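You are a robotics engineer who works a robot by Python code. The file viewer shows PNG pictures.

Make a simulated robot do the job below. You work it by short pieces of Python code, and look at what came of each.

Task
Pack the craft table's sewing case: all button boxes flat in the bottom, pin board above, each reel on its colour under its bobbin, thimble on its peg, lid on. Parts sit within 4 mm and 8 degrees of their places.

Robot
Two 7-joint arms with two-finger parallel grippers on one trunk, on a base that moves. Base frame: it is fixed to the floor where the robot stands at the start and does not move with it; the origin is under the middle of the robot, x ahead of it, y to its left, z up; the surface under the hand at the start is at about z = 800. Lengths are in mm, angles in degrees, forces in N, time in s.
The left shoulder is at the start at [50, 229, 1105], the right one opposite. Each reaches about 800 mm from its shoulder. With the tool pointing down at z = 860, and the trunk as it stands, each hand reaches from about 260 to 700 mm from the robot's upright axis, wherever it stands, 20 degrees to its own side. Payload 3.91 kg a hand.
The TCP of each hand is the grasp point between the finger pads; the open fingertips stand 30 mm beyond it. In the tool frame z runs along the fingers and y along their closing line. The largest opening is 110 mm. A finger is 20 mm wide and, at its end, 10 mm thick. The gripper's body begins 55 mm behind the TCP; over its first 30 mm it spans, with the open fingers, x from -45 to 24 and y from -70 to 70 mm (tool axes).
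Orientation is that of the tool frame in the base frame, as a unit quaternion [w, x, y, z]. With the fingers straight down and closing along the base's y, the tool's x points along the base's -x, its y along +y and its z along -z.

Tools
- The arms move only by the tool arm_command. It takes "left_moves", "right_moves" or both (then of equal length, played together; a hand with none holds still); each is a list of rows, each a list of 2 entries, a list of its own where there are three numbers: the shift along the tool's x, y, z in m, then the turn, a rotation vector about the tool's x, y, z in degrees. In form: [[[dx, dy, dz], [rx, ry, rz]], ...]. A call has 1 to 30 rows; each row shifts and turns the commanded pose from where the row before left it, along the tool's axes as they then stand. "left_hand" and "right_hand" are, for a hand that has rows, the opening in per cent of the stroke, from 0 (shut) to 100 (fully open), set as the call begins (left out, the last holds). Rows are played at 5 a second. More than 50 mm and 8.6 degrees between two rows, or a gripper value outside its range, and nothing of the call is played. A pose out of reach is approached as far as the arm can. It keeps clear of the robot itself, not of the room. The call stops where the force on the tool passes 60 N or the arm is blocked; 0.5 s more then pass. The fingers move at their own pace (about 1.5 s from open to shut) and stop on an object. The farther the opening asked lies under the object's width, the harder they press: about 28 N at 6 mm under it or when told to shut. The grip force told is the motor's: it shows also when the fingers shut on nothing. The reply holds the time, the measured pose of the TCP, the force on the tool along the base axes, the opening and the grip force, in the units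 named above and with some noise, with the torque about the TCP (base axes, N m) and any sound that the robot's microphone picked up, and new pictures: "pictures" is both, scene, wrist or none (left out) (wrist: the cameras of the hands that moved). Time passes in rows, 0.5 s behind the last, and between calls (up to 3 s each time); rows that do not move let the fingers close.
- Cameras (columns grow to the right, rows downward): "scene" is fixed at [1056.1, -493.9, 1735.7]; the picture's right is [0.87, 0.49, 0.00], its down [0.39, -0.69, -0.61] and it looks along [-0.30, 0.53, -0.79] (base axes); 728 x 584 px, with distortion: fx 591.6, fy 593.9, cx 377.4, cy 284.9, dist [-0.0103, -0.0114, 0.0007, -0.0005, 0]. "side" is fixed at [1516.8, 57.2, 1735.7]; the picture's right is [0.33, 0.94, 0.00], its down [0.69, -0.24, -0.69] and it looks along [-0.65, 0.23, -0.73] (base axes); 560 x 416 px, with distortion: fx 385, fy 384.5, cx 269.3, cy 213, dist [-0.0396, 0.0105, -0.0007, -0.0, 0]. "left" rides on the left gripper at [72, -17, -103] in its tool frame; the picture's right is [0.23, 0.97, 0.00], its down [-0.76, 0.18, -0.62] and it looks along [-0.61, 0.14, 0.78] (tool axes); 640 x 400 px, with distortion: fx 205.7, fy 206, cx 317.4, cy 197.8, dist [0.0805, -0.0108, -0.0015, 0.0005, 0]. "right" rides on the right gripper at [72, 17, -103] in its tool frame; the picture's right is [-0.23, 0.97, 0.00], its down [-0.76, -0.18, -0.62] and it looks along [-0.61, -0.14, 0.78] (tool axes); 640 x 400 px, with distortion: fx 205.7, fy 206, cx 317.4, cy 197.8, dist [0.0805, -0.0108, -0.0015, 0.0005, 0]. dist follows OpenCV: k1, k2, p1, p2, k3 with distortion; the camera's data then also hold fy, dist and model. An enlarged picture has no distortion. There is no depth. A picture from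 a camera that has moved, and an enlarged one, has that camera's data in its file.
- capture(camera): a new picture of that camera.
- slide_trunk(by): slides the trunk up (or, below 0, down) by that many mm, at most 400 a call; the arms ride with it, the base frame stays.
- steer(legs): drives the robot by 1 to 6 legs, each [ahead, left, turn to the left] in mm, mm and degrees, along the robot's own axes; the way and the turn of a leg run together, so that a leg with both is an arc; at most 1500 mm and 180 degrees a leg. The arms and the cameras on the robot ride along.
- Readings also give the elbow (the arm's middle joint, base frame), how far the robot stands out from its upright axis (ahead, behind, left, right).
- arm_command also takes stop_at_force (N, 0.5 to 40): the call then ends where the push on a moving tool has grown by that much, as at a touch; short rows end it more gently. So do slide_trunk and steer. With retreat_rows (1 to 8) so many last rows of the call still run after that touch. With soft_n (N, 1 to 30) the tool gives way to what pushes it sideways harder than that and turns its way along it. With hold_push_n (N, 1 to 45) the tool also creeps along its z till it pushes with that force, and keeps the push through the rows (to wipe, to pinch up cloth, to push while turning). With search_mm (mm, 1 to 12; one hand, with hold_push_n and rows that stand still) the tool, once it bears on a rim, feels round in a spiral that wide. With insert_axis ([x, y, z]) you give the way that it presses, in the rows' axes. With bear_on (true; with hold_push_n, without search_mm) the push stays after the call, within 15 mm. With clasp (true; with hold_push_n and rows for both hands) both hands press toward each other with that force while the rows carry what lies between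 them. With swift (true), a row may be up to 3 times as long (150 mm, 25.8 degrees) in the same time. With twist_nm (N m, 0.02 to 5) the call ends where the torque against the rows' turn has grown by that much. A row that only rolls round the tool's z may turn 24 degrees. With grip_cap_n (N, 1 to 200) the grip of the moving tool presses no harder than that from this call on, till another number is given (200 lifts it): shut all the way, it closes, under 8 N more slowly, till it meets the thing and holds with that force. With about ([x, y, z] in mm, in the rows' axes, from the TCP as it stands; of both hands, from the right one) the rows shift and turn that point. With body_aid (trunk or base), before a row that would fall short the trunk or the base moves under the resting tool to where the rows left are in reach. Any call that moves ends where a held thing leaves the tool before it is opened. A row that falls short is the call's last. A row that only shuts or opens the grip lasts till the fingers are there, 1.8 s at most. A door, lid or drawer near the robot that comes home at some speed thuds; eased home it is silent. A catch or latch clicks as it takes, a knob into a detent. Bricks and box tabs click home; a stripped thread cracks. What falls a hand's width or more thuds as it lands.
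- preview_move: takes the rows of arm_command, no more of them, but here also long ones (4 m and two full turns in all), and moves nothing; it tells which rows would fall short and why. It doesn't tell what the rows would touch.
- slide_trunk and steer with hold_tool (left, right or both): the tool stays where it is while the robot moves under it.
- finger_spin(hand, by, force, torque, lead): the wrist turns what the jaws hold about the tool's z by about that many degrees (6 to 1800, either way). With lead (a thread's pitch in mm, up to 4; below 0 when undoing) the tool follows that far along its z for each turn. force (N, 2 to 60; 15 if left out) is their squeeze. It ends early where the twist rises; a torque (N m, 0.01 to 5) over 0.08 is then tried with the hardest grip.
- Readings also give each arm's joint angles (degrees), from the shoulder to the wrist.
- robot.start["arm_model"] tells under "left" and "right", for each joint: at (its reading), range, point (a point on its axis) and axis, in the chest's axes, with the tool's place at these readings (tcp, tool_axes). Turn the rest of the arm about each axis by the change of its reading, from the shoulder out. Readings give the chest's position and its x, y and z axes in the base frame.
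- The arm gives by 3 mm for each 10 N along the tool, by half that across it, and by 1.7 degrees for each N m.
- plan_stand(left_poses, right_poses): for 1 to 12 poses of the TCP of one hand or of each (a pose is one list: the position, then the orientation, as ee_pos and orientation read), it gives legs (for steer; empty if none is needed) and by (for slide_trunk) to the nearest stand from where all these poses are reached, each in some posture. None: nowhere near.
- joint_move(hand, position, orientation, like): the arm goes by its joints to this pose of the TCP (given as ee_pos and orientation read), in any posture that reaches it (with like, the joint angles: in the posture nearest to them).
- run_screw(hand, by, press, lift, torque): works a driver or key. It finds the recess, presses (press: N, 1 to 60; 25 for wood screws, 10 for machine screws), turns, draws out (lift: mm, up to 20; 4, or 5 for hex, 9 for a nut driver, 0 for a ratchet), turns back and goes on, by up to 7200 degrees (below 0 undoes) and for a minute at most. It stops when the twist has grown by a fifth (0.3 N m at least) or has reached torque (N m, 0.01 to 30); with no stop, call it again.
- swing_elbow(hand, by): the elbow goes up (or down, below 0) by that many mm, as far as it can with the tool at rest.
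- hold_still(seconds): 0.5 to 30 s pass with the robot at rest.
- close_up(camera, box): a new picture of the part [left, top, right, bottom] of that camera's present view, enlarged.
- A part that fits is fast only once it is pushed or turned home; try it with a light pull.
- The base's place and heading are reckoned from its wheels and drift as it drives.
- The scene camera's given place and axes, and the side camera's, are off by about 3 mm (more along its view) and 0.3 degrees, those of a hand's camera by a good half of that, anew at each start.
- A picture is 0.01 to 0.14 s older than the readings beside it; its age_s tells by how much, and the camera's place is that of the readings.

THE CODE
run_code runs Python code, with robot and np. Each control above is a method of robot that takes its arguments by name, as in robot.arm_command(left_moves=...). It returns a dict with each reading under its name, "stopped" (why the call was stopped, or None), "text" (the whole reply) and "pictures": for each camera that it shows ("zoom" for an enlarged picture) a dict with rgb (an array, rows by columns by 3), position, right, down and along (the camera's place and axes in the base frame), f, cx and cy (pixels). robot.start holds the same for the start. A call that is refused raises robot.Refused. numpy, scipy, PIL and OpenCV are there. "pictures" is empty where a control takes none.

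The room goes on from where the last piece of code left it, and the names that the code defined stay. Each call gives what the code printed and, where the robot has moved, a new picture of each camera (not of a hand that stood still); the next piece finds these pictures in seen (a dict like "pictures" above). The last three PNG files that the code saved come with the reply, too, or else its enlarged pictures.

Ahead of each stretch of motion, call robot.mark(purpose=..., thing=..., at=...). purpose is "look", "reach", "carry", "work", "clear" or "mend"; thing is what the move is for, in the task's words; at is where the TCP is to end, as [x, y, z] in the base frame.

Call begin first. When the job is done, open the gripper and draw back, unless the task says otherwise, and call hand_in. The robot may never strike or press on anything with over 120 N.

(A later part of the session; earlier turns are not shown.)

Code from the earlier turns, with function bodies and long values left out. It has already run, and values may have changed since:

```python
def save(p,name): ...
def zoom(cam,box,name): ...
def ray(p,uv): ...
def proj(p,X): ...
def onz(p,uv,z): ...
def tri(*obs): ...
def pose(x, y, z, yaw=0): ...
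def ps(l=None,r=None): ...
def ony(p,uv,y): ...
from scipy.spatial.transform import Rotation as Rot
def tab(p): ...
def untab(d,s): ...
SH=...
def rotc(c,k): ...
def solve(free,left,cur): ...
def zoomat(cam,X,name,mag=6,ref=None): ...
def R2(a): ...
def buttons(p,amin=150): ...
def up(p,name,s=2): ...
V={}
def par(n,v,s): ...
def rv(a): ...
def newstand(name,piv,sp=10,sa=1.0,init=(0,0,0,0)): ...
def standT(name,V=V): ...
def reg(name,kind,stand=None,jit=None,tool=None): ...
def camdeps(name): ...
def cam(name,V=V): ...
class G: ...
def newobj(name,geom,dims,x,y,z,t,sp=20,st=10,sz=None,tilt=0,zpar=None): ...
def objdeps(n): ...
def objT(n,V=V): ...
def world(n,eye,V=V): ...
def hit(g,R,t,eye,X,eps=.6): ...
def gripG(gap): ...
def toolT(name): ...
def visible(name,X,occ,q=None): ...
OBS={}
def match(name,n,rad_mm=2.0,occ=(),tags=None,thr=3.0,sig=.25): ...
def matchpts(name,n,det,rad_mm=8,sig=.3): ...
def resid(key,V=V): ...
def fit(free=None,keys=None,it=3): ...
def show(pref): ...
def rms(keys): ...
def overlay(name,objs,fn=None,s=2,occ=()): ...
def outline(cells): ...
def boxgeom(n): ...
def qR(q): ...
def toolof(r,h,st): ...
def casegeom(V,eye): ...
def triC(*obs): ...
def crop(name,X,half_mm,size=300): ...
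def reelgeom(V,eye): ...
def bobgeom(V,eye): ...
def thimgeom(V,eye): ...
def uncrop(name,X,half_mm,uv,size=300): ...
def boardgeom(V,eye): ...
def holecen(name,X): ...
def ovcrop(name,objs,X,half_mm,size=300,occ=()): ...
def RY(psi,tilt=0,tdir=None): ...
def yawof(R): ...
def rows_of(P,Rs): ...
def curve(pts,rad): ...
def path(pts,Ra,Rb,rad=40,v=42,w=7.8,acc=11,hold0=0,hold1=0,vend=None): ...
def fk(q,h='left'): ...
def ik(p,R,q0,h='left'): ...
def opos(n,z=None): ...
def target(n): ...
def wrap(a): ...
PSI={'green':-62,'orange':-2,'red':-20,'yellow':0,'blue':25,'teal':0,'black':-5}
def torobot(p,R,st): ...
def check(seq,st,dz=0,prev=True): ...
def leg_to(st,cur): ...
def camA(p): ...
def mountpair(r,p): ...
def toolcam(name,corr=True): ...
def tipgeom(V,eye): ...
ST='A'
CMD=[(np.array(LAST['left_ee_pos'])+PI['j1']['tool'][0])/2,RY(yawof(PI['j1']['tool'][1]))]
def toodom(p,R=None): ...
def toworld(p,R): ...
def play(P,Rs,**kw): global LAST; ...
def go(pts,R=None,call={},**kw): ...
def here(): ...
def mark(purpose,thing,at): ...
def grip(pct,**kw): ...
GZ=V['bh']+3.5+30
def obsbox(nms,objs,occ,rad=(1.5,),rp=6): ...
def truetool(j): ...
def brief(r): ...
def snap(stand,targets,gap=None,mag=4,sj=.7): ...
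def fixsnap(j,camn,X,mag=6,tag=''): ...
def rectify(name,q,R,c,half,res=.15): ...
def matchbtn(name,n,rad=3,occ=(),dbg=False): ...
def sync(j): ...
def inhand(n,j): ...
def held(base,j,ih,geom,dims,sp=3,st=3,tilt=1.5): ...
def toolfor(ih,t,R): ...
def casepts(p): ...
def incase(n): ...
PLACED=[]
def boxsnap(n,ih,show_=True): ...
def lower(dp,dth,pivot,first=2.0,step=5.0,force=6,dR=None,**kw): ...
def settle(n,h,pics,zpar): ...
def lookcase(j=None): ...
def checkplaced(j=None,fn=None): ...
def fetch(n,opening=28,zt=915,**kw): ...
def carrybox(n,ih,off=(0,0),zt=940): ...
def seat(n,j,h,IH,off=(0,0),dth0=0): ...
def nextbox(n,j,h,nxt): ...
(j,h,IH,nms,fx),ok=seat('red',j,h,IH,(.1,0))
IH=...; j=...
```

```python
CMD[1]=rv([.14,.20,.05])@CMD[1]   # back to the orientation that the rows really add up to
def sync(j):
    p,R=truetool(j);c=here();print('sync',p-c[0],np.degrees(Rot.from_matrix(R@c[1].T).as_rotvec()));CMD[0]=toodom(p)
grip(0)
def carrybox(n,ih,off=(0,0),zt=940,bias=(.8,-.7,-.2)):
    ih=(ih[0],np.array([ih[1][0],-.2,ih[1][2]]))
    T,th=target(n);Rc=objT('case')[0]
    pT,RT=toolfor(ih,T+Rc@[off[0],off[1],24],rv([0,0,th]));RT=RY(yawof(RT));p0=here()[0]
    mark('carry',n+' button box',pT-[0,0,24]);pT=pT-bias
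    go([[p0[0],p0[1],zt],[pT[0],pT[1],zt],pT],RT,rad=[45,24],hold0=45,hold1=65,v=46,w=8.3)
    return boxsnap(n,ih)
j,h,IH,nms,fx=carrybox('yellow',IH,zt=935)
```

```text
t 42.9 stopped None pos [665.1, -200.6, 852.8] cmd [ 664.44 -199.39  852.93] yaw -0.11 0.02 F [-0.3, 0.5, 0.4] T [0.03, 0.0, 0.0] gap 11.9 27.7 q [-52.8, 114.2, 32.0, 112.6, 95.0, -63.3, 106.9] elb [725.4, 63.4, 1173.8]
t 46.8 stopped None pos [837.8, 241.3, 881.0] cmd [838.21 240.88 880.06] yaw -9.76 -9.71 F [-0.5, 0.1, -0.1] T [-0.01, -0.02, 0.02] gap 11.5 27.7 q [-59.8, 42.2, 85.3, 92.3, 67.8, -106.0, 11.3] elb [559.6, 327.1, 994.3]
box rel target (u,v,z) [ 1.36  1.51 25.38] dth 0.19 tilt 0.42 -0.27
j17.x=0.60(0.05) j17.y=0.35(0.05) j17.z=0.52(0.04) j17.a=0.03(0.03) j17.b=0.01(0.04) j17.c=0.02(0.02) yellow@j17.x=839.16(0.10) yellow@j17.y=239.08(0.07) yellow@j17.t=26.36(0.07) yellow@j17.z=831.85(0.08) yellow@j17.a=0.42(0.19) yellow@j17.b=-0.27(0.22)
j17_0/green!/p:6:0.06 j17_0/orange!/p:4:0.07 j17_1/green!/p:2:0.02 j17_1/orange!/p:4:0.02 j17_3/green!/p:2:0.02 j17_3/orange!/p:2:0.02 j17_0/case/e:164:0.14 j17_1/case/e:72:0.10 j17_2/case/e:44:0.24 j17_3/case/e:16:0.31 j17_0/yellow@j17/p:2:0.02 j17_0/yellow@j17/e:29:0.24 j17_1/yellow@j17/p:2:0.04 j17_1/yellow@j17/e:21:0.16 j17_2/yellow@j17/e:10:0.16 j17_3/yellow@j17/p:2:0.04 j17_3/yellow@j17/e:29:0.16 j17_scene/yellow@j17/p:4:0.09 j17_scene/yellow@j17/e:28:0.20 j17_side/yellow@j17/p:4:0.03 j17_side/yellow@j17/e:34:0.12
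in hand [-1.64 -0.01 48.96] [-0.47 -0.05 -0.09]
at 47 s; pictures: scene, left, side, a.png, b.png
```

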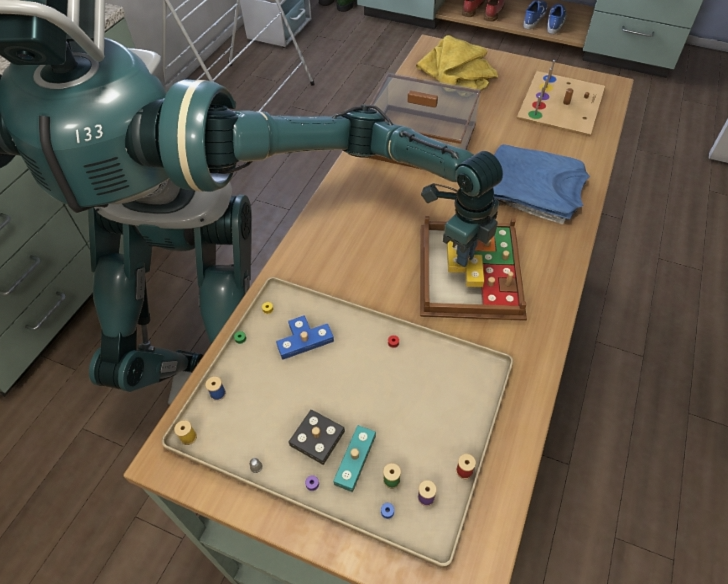

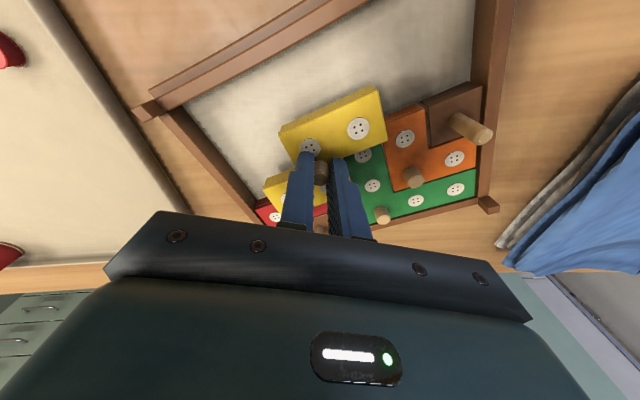

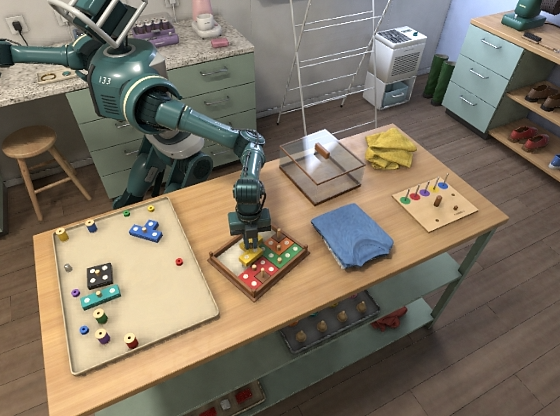

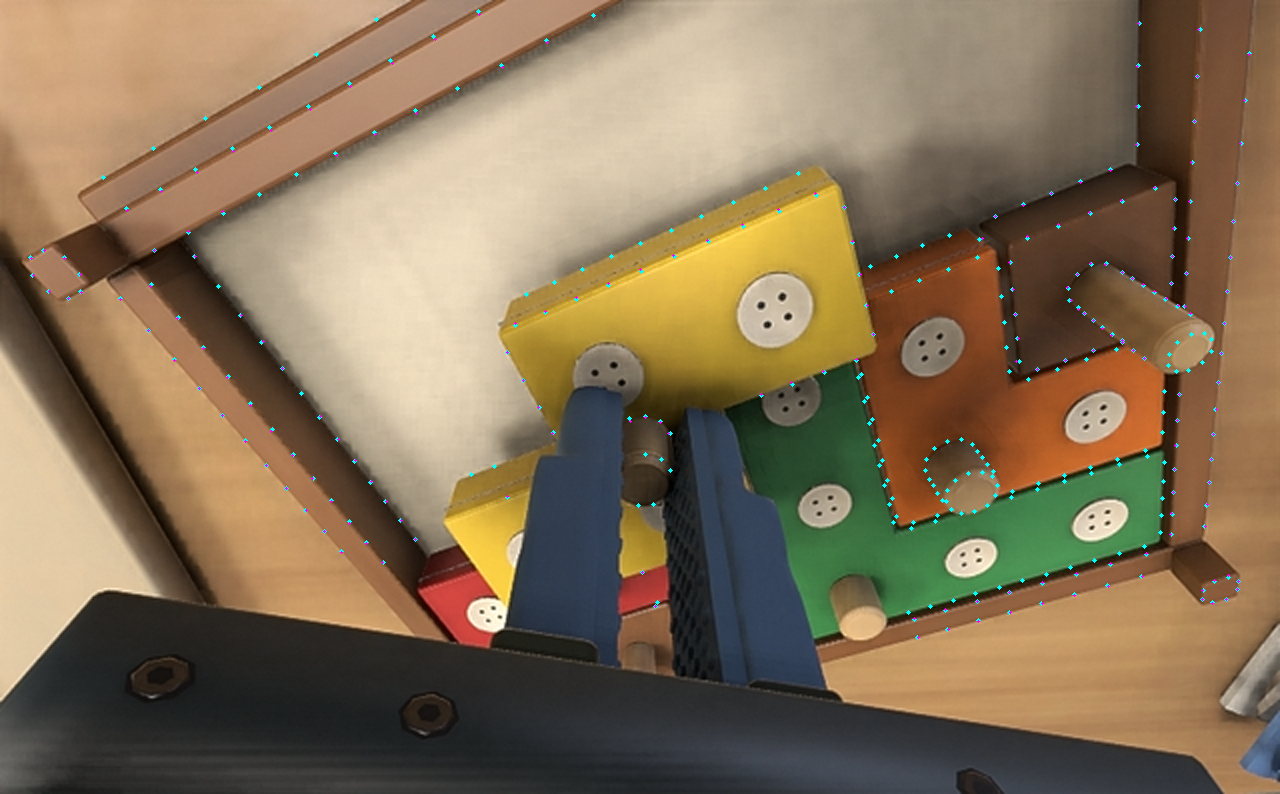

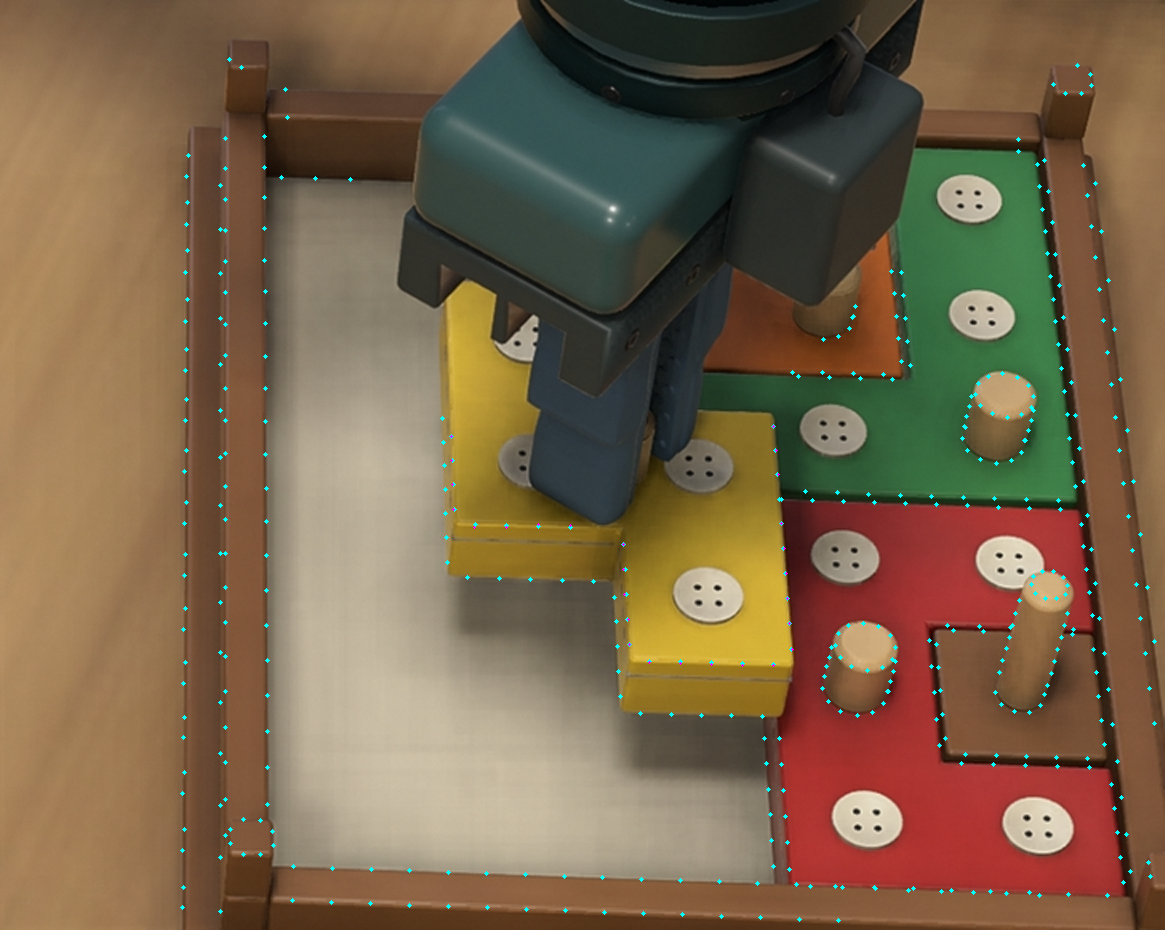

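```python
def fetch(n,zt=915,bias=(-1.5,.3,-1.6),**kw):
    g=opos(n)+[0,0,GZ];p0=here()[0];mark('reach',n+' button box',g);g=g-bias
    go([[p0[0],p0[1],zt],[g[0],g[1],zt],g],RY(PSI[n]),rad=[32,45],hold0=28,hold1=30,v=46,w=8.3,**kw)
    c=opos(n)+[0,0,18];Rt=here()[1]
    j,nms=snap(ST,[c+Rt@[10,0,0],c+Rt@[30,0,0]],mag=[1.6,3])
    for nm in nms:
        for m in SH:
            if m+'!' not in PLACED: matchbtn(nm,m,rad=3.5)
    fit(lambda d:d.startswith(j+'.'),[k for k in OBS if k[0] in nms])
    for nm in nms: match(nm,n,1.2,tags=['top','knob'],sig=.4)
    fit(lambda d:d.startswith(j+'.'),[k for k in OBS if k[0] in nms]);rms([k for k in OBS if k[0] in nms])
    sync(j);ih=inhand(n,j);print('knob in tool',ih[1]);return j,ih,nms
def nextbox(n,j,h,nxt):
    sync(j);mark('clear',n+' button box',here()[0]+[0,0,40]);grip(26);settle(n,h,None,'zin')
    j,IH,nms=fetch(nxt);checkplaced(j,'b');overlay(nms[0],[nxt],'a')
    if abs(IH[1][1])<2 and abs(IH[1][0])<3.5 and -1<IH[1][2]-GZ<2.8: grip(0)
    else: print('NOT GRIPPED')
    return j,IH,nms
(j,h,IH,nms,fx),ok=seat('yellow',j,h,IH,(.15,.3));print(ok)
if ok: j,IH,nms=nextbox('yellow',j,h,'blue')
```

```text
sync [1.03 1.12 1.15] [-0.17 -0.38  0.09]
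t 48.7 stopped None pos [838.6, 238.6, 855.3] cmd [838.74 240.47 855.43] yaw -9.76 -9.9 F [-2.4, 0.6, 3.4] T [0.02, 0.08, 0.05] gap 11.5 28.2 q [-58.1, 41.0, 81.2, 91.8, 66.3, -102.8, 11.0] elb [555.7, 324.5, 985.2]
box rel target (u,v,z) [-0.48  0.06  0.1 ] dth 0.18 tilt 0.25 0.07
j18.x=-0.34(0.04) j18.y=0.52(0.04) j18.z=-0.23(0.04) j18.a=-0.05(0.03) j18.b=0.01(0.04) j18.c=0.11(0.02) yellow@j18.x=838.14(0.10) yellow@j18.y=236.97(0.07) yellow@j18.t=26.35(0.07) yellow@j18.z=806.57(0.08) yellow@j18.a=0.25(0.19) yellow@j18.b=0.07(0.23)
j18_0/green!/p:8:0.03 j18_0/orange!/p:4:0.06 j18_1/green!/p:2:0.03 j18_1/orange!/p:4:0.00 j18_3/green!/p:4:0.04 j18_0/case/e:118:0.17 j18_1/case/e:49:0.13 j18_2/case/e:33:0.15 j18_3/case/e:5:0.36 j18_0/yellow@j18/p:2:0.02 j18_0/yellow@j18/e:31:0.06 j18_1/yellow@j18/p:2:0.03 j18_1/yellow@j18/e:22:0.11 j18_2/yellow@j18/e:10:0.08 j18_3/yellow@j18/p:2:0.02 j18_3/yellow@j18/e:31:0.09 j18_scene/yellow@j18/p:4:0.06 j18_scene/yellow@j18/e:28:0.26 j18_side/yellow@j18/p:4:0.05 j18_side/yellow@j18/e:32:0.13
in hand [-1.4  -0.22 48.7 ] [0.27 0.3  0.09]
True
sync [-0.25 -0.47  0.24] [-0.11 -0.38  0.36]
t 49.7 stopped None pos [838.6, 238.6, 855.3] cmd [838.49 240.01 855.67] yaw -9.76 -9.9 F [0.0, 0.4, -0.6] T [0.01, -0.02, 0.0] gap 28.6 0.1 q [-58.1, 40.9, 81.3, 92.0, 66.3, -102.9, 11.0] elb [555.7, 324.5, 985.2]
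t 53.1 stopped None pos [652.3, -47.8, 857.8] cmd [653.   -47.7  856.63] yaw 24.82 25.04 F [-0.5, 0.5, 0.1] T [0.01, -0.02, -0.01] gap 28.6 0.0 q [-49.0, 65.3, 45.0, 135.4, 74.3, -96.7, 119.9] elb [659.4, 252.7, 1019.1]
j19_0/blue/p:6:0.05 j19_1/blue/p:4:0.02 j19_0/blue/e:53:0.16 j19_1/blue/e:45:0.13
sync [-1.04  0.14  0.21] [ 0.03  0.02 -0.11]
knob in tool [ 0.34  0.31 52.89]
k20sceneA/green!/p:8:0.03 k20sceneA/orange!/p:4:0.02 k20sceneA/red!/p:4:0.03 k20sceneA/yellow!/p:8:0.02 k20sceneB/green!/p:6:0.02 k20sceneB/orange!/p:2:0.02 k20sceneB/red!/p:8:0.03 k20sceneB/yellow!/p:8:0.02 k20side/green!/p:8:0.02 k20side/orange!/p:4:0.02 k20side/red!/p:8:0.02 k20side/yellow!/p:8:0.02
green! [ 0.33  0.12 -0.07] -0.03
orange! [ 0.21 -0.52 -0.07] 0.18
red! [ 0.5  -0.45 -0.07] -0.11
yellow! [-0.38  0.05 -0.07] 0.13
t 53.9 stopped None pos [652.3, -47.9, 857.9] cmd [651.96 -47.57 856.84] yaw 24.82 25.04 F [-0.3, 0.6, 0.4] T [-0.01, -0.02, -0.02] gap 11.8 27.9 q [-48.9, 65.3, 45.0, 135.4, 74.2, -96.7, 119.9] elb [659.4, 252.7, 1019.1]
at 54 s; pictures: scene, left, side, b.png, a.png
```

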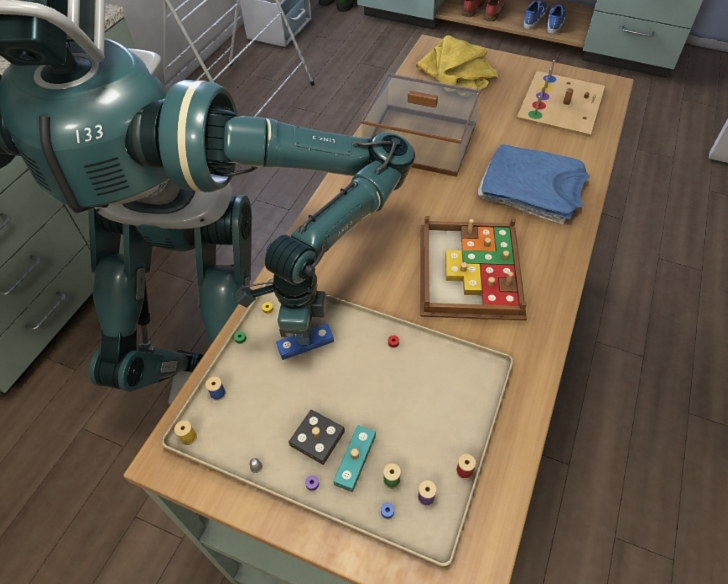

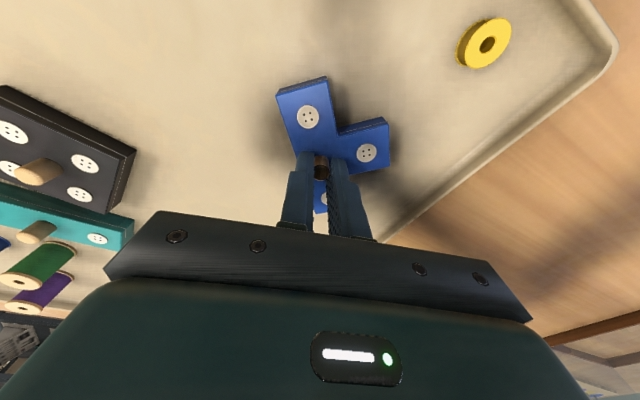

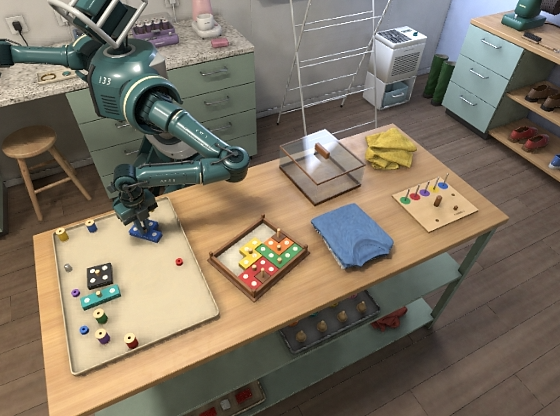

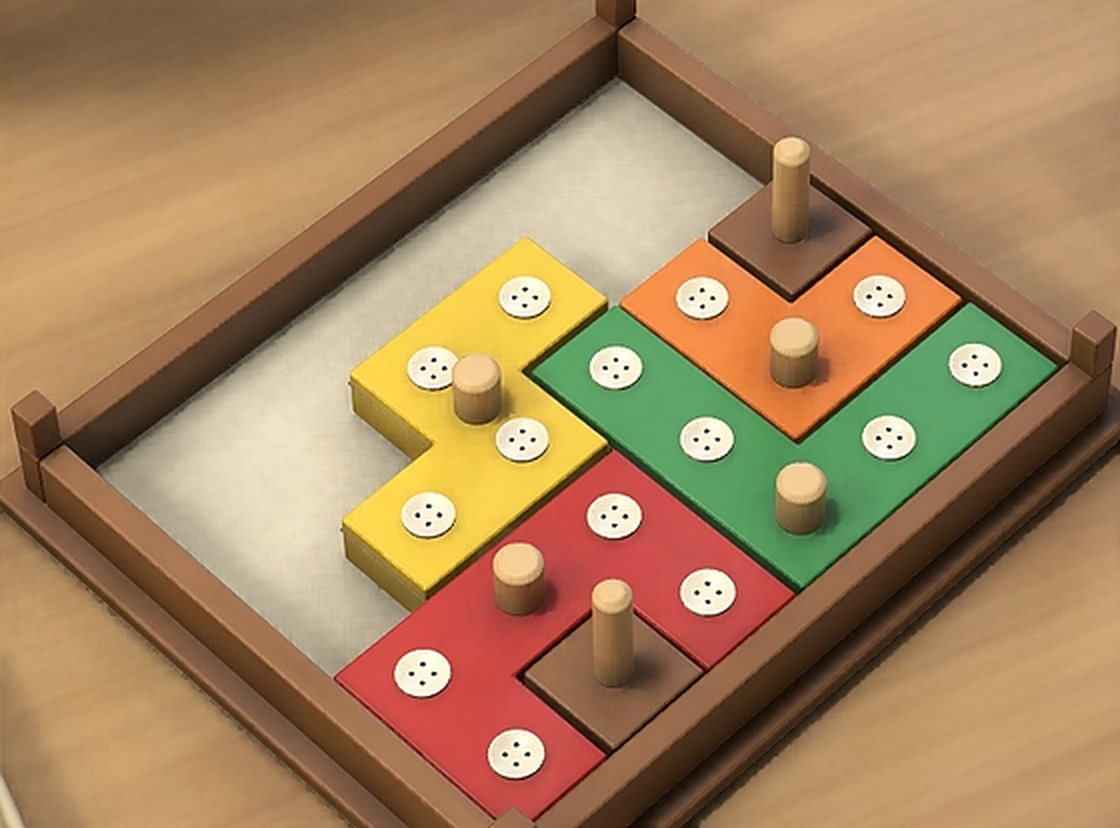

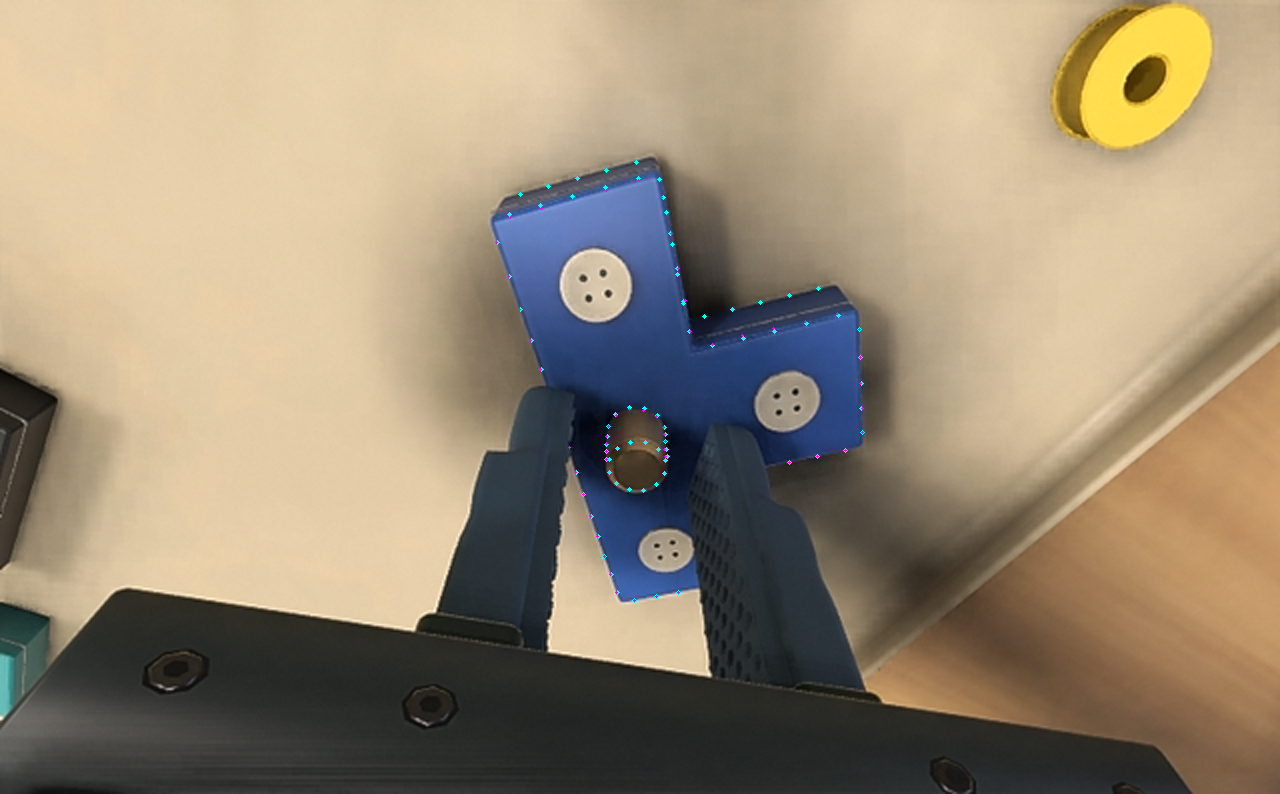

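```python
j,h,IH,nms,fx=carrybox('blue',IH,off=(.7,.7),zt=932,bias=(.8,-.3,.3))
```

```text
t 57.1 stopped None pos [855.7, 171.9, 882.1] cmd [855.3  172.43 883.47] yaw -0.46 -0.56 F [0.4, 0.0, -1.0] T [0.01, -0.02, -0.01] gap 11.8 28.5 q [-55.5, 49.3, 78.6, 93.6, 68.5, -106.2, 30.4] elb [595.4, 305.8, 995.6]
box rel target (u,v,z) [ 0.47  2.06 22.47] dth 0.14 tilt -0.14 -0.25
j21.x=0.29(0.05) j21.y=0.05(0.05) j21.z=-0.83(0.09) j21.a=-0.02(0.04) j21.b=-0.08(0.04) j21.c=-0.06(0.02) blue@j21.x=852.87(0.06) blue@j21.y=170.59(0.06) blue@j21.t=26.31(0.05) blue@j21.z=828.94(0.08) blue@j21.a=-0.14(0.14) blue@j21.b=-0.25(0.14)
j21_0/green!/p:6:0.06 j21_0/orange!/p:2:0.04 j21_0/red!/p:4:0.09 j21_0/yellow!/p:6:0.06 j21_1/green!/p:2:0.04 j21_1/orange!/p:2:0.05 j21_1/yellow!/p:4:0.02 j21_3/red!/p:2:0.02 j21_3/yellow!/p:2:0.04 j21_0/case/e:52:0.12 j21_1/case/e:7:0.02 j21_2/case/e:28:0.15 j21_3/case/e:13:0.23 j21_0/blue@j21/p:4:0.07 j21_0/blue@j21/e:36:0.19 j21_1/blue@j21/p:4:0.01 j21_1/blue@j21/e:28:0.23 j21_2/blue@j21/p:2:0.01 j21_2/blue@j21/e:16:0.27 j21_3/blue@j21/p:4:0.02 j21_3/blue@j21/e:33:0.20 j21_scene/blue@j21/p:4:0.11 j21_scene/blue@j21/e:23:0.26 j21_side/blue@j21/p:4:0.07 j21_side/blue@j21/e:31:0.27
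in hand [ 0.31 -0.16 52.87] [ 0.04 -0.02  0.  ]
at 57 s; pictures: scene, left, side, a.png, b.png
```

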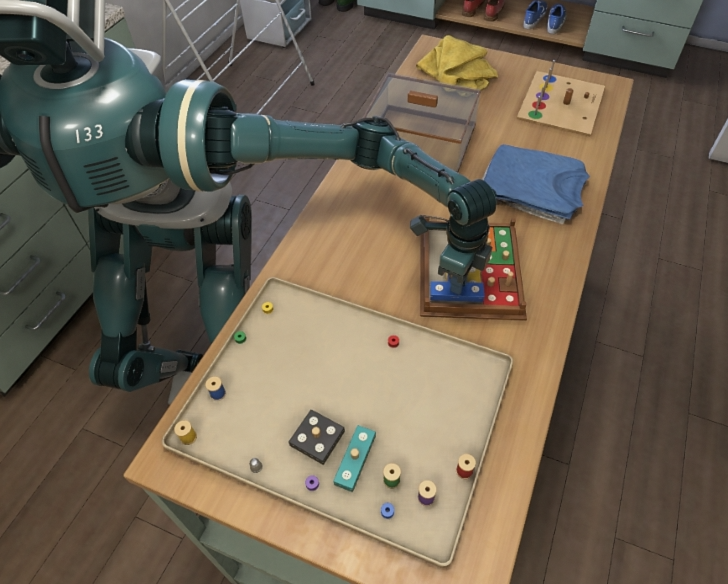

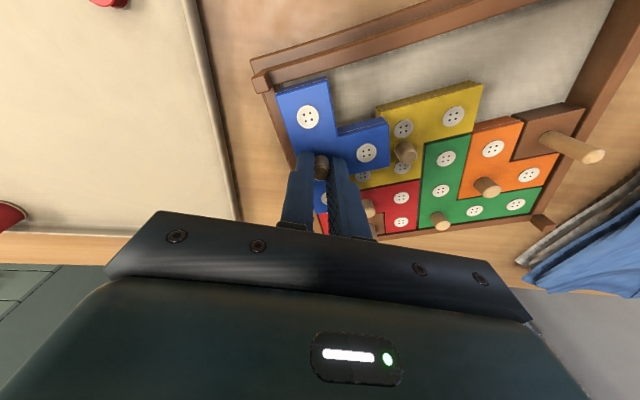

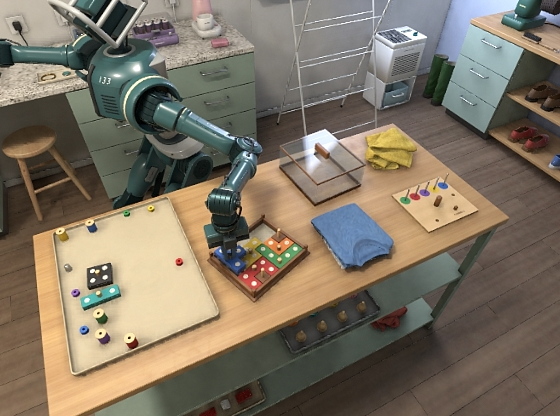

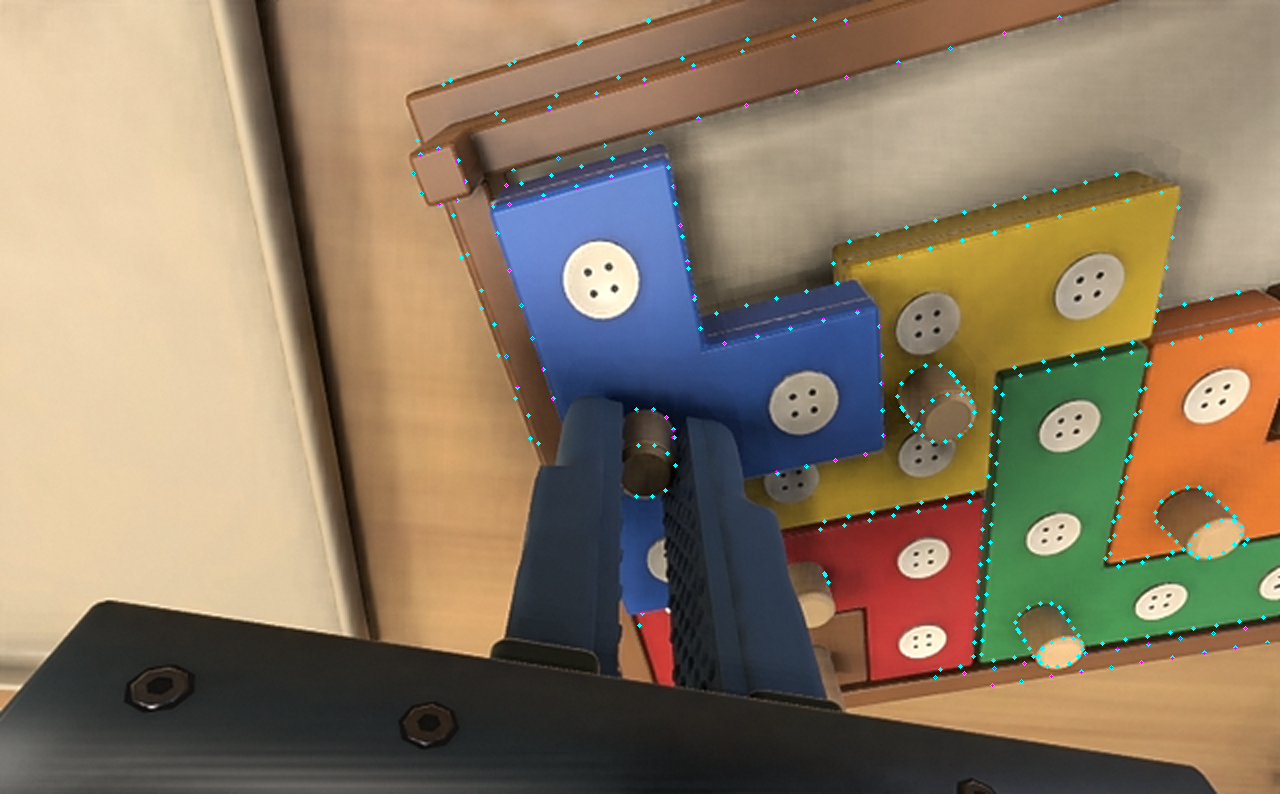

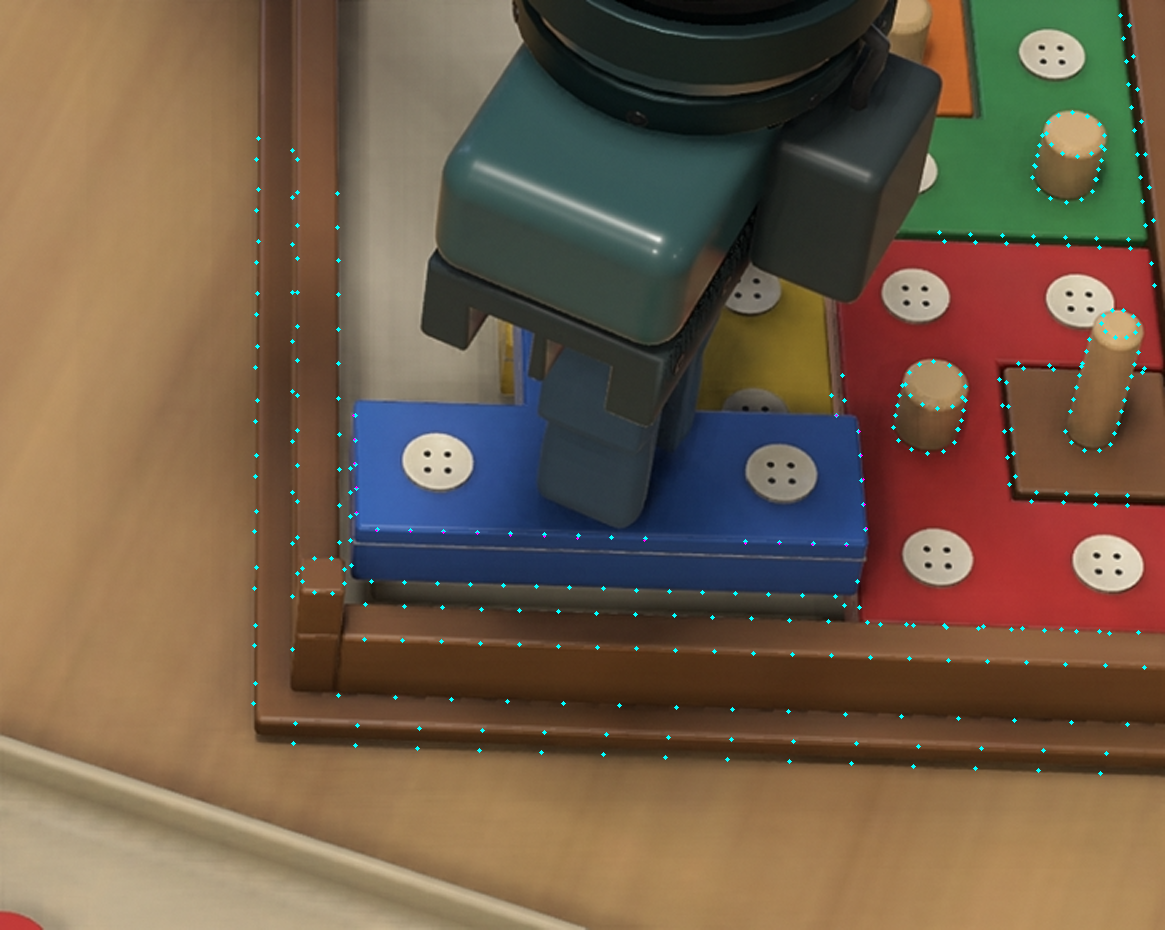

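```python
(j,h,IH,nms,fx),ok=seat('blue',j,h,IH,(0,-.1));print(ok)
if ok: j,IH,nms=nextbox('blue',j,h,'teal')
```

```text
sync [-0.25  0.88 -1.24] [-0.07 -0.22  0.14]
t 58.9 stopped None pos [857.7, 170.3, 860.3] cmd [855.63 171.13 859.36] yaw -0.92 -0.7 F [-0.5, 0.8, 0.7] T [0.01, 0.04, -0.01] gap 11.8 28.0 q [-55.5, 48.8, 74.9, 92.6, 68.2, -102.3, 30.0] elb [593.4, 303.1, 994.2]
box rel target (u,v,z) [ 0.98 -0.71 -0.12] dth -0.37 tilt -0.22 -0.38
j22.x=0.43(0.05) j22.y=0.45(0.04) j22.z=-1.01(0.09) j22.a=0.04(0.04) j22.b=-0.07(0.05) j22.c=-0.08(0.02) blue@j22.x=854.55(0.06) blue@j22.y=168.32(0.06) blue@j22.t=25.80(0.05) blue@j22.z=806.35(0.07) blue@j22.a=-0.22(0.13) blue@j22.b=-0.38(0.13)
j22_0/green!/p:6:0.04 j22_0/red!/p:4:0.14 j22_0/yellow!/p:6:0.12 j22_1/green!/p:2:0.10 j22_1/yellow!/p:4:0.09 j22_3/yellow!/p:2:0.24 j22_0/case/e:47:0.21 j22_1/case/e:7:0.21 j22_2/case/e:27:0.34 j22_3/case/e:19:0.36 j22_0/blue@j22/p:4:0.08 j22_0/blue@j22/e:35:0.16 j22_1/blue@j22/p:4:0.02 j22_1/blue@j22/e:26:0.25 j22_2/blue@j22/p:2:0.02 j22_2/blue@j22/e:17:0.30 j22_3/blue@j22/p:4:0.02 j22_3/blue@j22/e:32:0.25 j22_scene/blue@j22/p:4:0.02 j22_scene/blue@j22/e:16:0.28 j22_side/blue@j22/p:4:0.03 j22_side/blue@j22/e:32:0.17
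in hand [ 0.23 -0.19 52.77] [ 0.13 -0.24  0.02]
True
sync [ 1.11 -0.11  0.17] [-0.01 -0.11 -0.21]
t 59.4 stopped None pos [857.6, 170.3, 860.2] cmd [856.74 171.02 859.53] yaw -1.03 -0.7 F [0.5, -0.5, -0.3] T [0.0, 0.02, 0.01] gap 28.6 0.1 q [-55.5, 48.8, 74.9, 92.7, 68.2, -102.3, 30.0] elb [593.4, 303.1, 994.2]
t 62.9 stopped None pos [842.9, -195.4, 857.7] cmd [ 845.24 -193.86  856.63] yaw 0.11 0.04 F [0.3, -0.8, 0.2] T [0.01, -0.02, -0.01] gap 28.6 0.1 q [-56.7, 115.6, 28.8, 76.4, 112.3, -64.8, 68.3] elb [726.5, 54.7, 1169.6]
j23_0/black/p:4:0.02 j23_0/teal/p:4:0.04 j23_1/black/p:4:0.02 j23_1/teal/p:4:0.03 j23_0/teal/e:45:0.17 j23_1/teal/e:45:0.12
sync [-1.49 -0.48  0.6 ] [-0.01 -0.2   0.19]
knob in tool [ 0.19  0.79 53.28]
k24sceneA/green!/p:8:0.03 k24sceneA/orange!/p:4:0.02 k24sceneA/red!/p:4:0.03 k24sceneA/yellow!/p:8:0.02 k24sceneA/blue!/p:2:0.03 k24sceneB/green!/p:6:0.02 k24sceneB/orange!/p:2:0.02 k24sceneB/red!/p:8:0.03 k24sceneB/yellow!/p:8:0.02 k24sceneB/blue!/p:6:0.02 k24side/green!/p:8:0.02 k24side/orange!/p:4:0.03 k24side/red!/p:8:0.02 k24side/yellow!/p:8:0.01 k24side/blue!/p:6:0.01
green! [ 0.33  0.11 -0.06] -0.03
orange! [ 0.21 -0.52 -0.06] 0.18
red! [ 0.5  -0.46 -0.06] -0.11
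yellow! [-0.04  0.04 -0.06] 0.43
blue! [ 0.81 -0.79 -0.06] -0.24
t 63.4 stopped None pos [843.1, -195.3, 857.8] cmd [ 843.74 -194.34  857.23] yaw 0.11 0.04 F [-0.5, -0.5, -0.3] T [0.02, 0.04, -0.03] gap 11.6 27.8 q [-56.7, 115.5, 28.8, 76.4, 112.3, -64.9, 68.3] elb [726.5, 54.7, 1169.6]
at 63 s; pictures: scene, left, side, b.png, a.png
```

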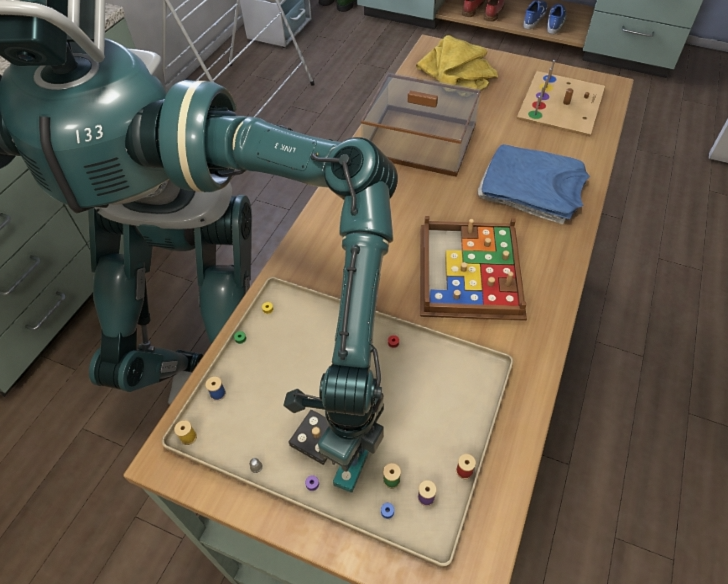

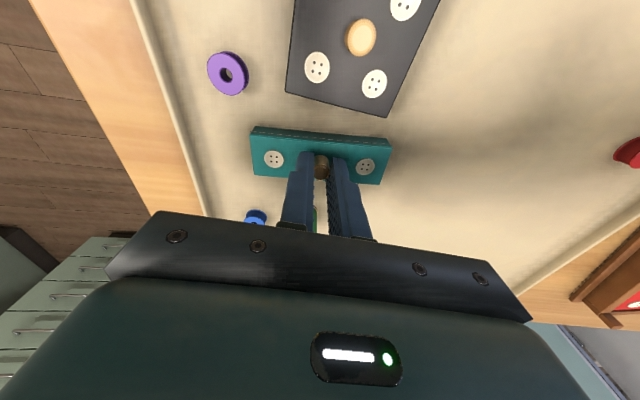

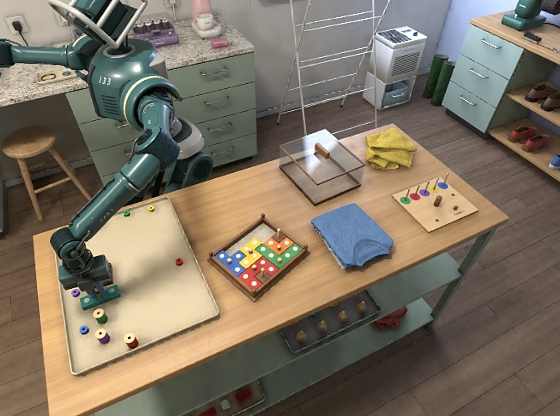

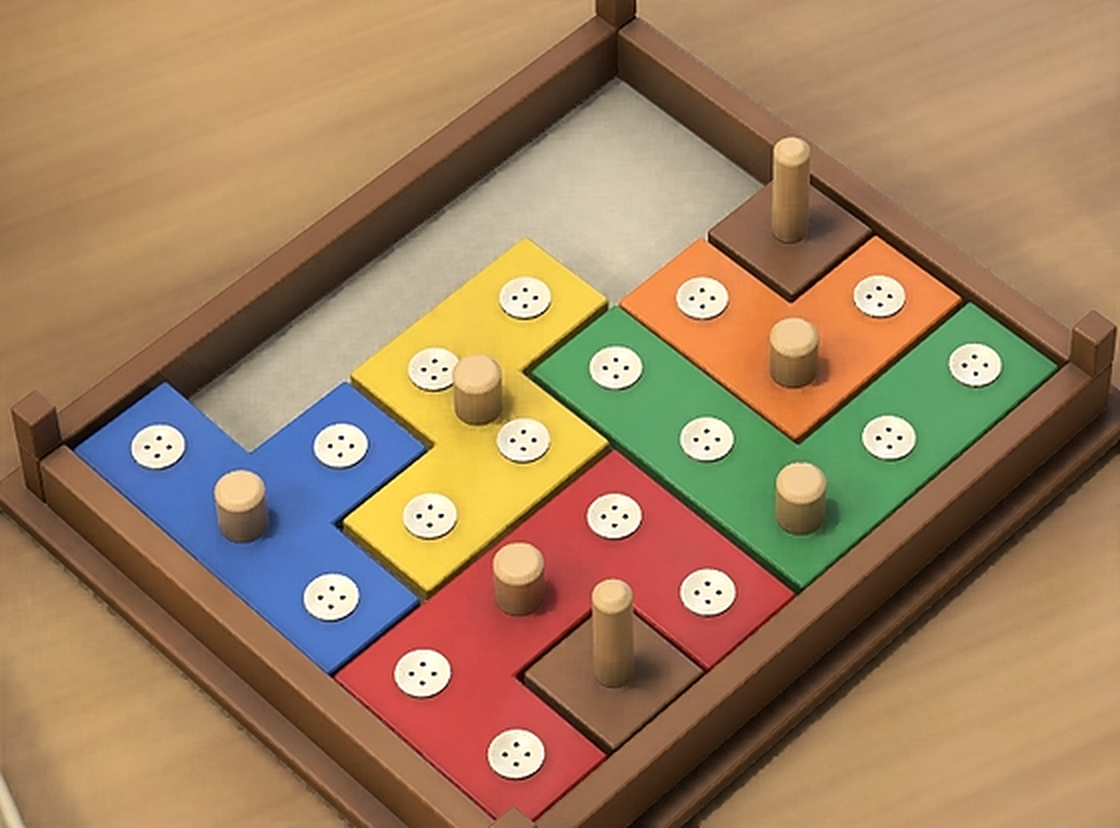

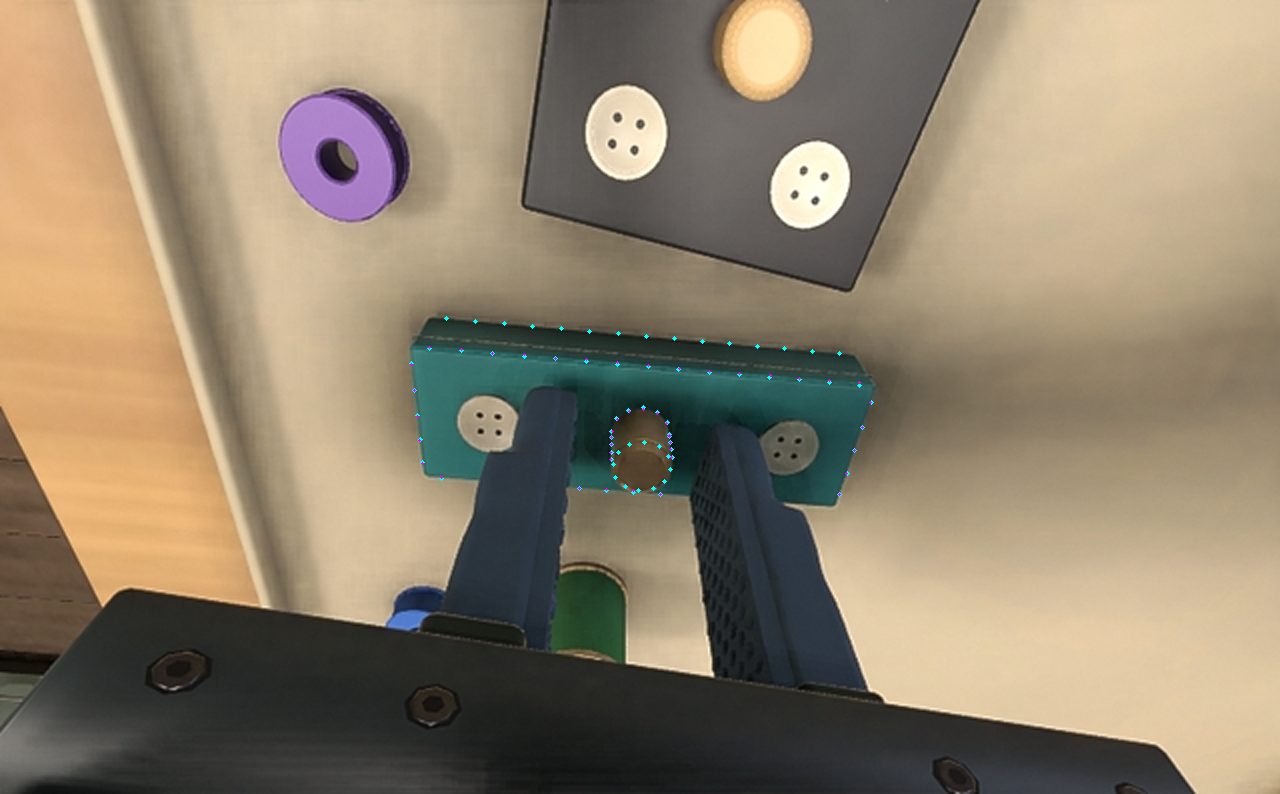

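```python
j,h,IH,nms,fx=carrybox('teal',IH,off=(-.2,-.5),zt=934,bias=(.6,.4,-.3))
```

```text
t 67.0 stopped None pos [795.7, 215.6, 885.8] cmd [794.19 216.33 884.46] yaw 18.53 18.59 F [-0.1, 0.4, -0.3] T [-0.01, 0.03, 0.03] gap 11.5 27.5 q [-60.4, 36.9, 84.9, 105.2, 70.0, -108.0, 47.1] elb [534.9, 337.3, 986.1]
box rel target (u,v,z) [ 0.99 -1.32 24.44] dth -0.26 tilt 0.31 -0.86
j25.x=0.42(0.06) j25.y=-0.08(0.06) j25.z=0.07(0.05) j25.a=0.00(0.03) j25.b=0.01(0.04) j25.c=0.04(0.02) teal@j25.x=794.25(0.12) teal@j25.y=213.86(0.07) teal@j25.t=115.91(0.06) teal@j25.z=830.91(0.06) teal@j25.a=0.31(0.17) teal@j25.b=-0.86(0.33)
j25_0/orange!/p:4:0.05 j25_0/blue!/p:4:0.06 j25_2/blue!/p:2:0.07 j25_3/blue!/p:2:0.05 j25_0/case/e:150:0.10 j25_1/case/e:56:0.10 j25_2/case/e:35:0.08 j25_3/case/e:44:0.08 j25_0/teal@j25/p:4:0.05 j25_0/teal@j25/e:35:0.26 j25_1/teal@j25/p:2:0.08 j25_1/teal@j25/e:22:0.17 j25_2/teal@j25/e:12:0.13 j25_3/teal@j25/p:4:0.09 j25_3/teal@j25/e:36:0.17 j25_scene/teal@j25/p:2:0.05 j25_scene/teal@j25/e:20:0.17 j25_side/teal@j25/p:4:0.05 j25_side/teal@j25/e:36:0.17
in hand [ 0.31 -0.18 53.31] [-0.2  -0.87  0.2 ]
at 67 s; pictures: scene, left, side, a.png, b.png
```

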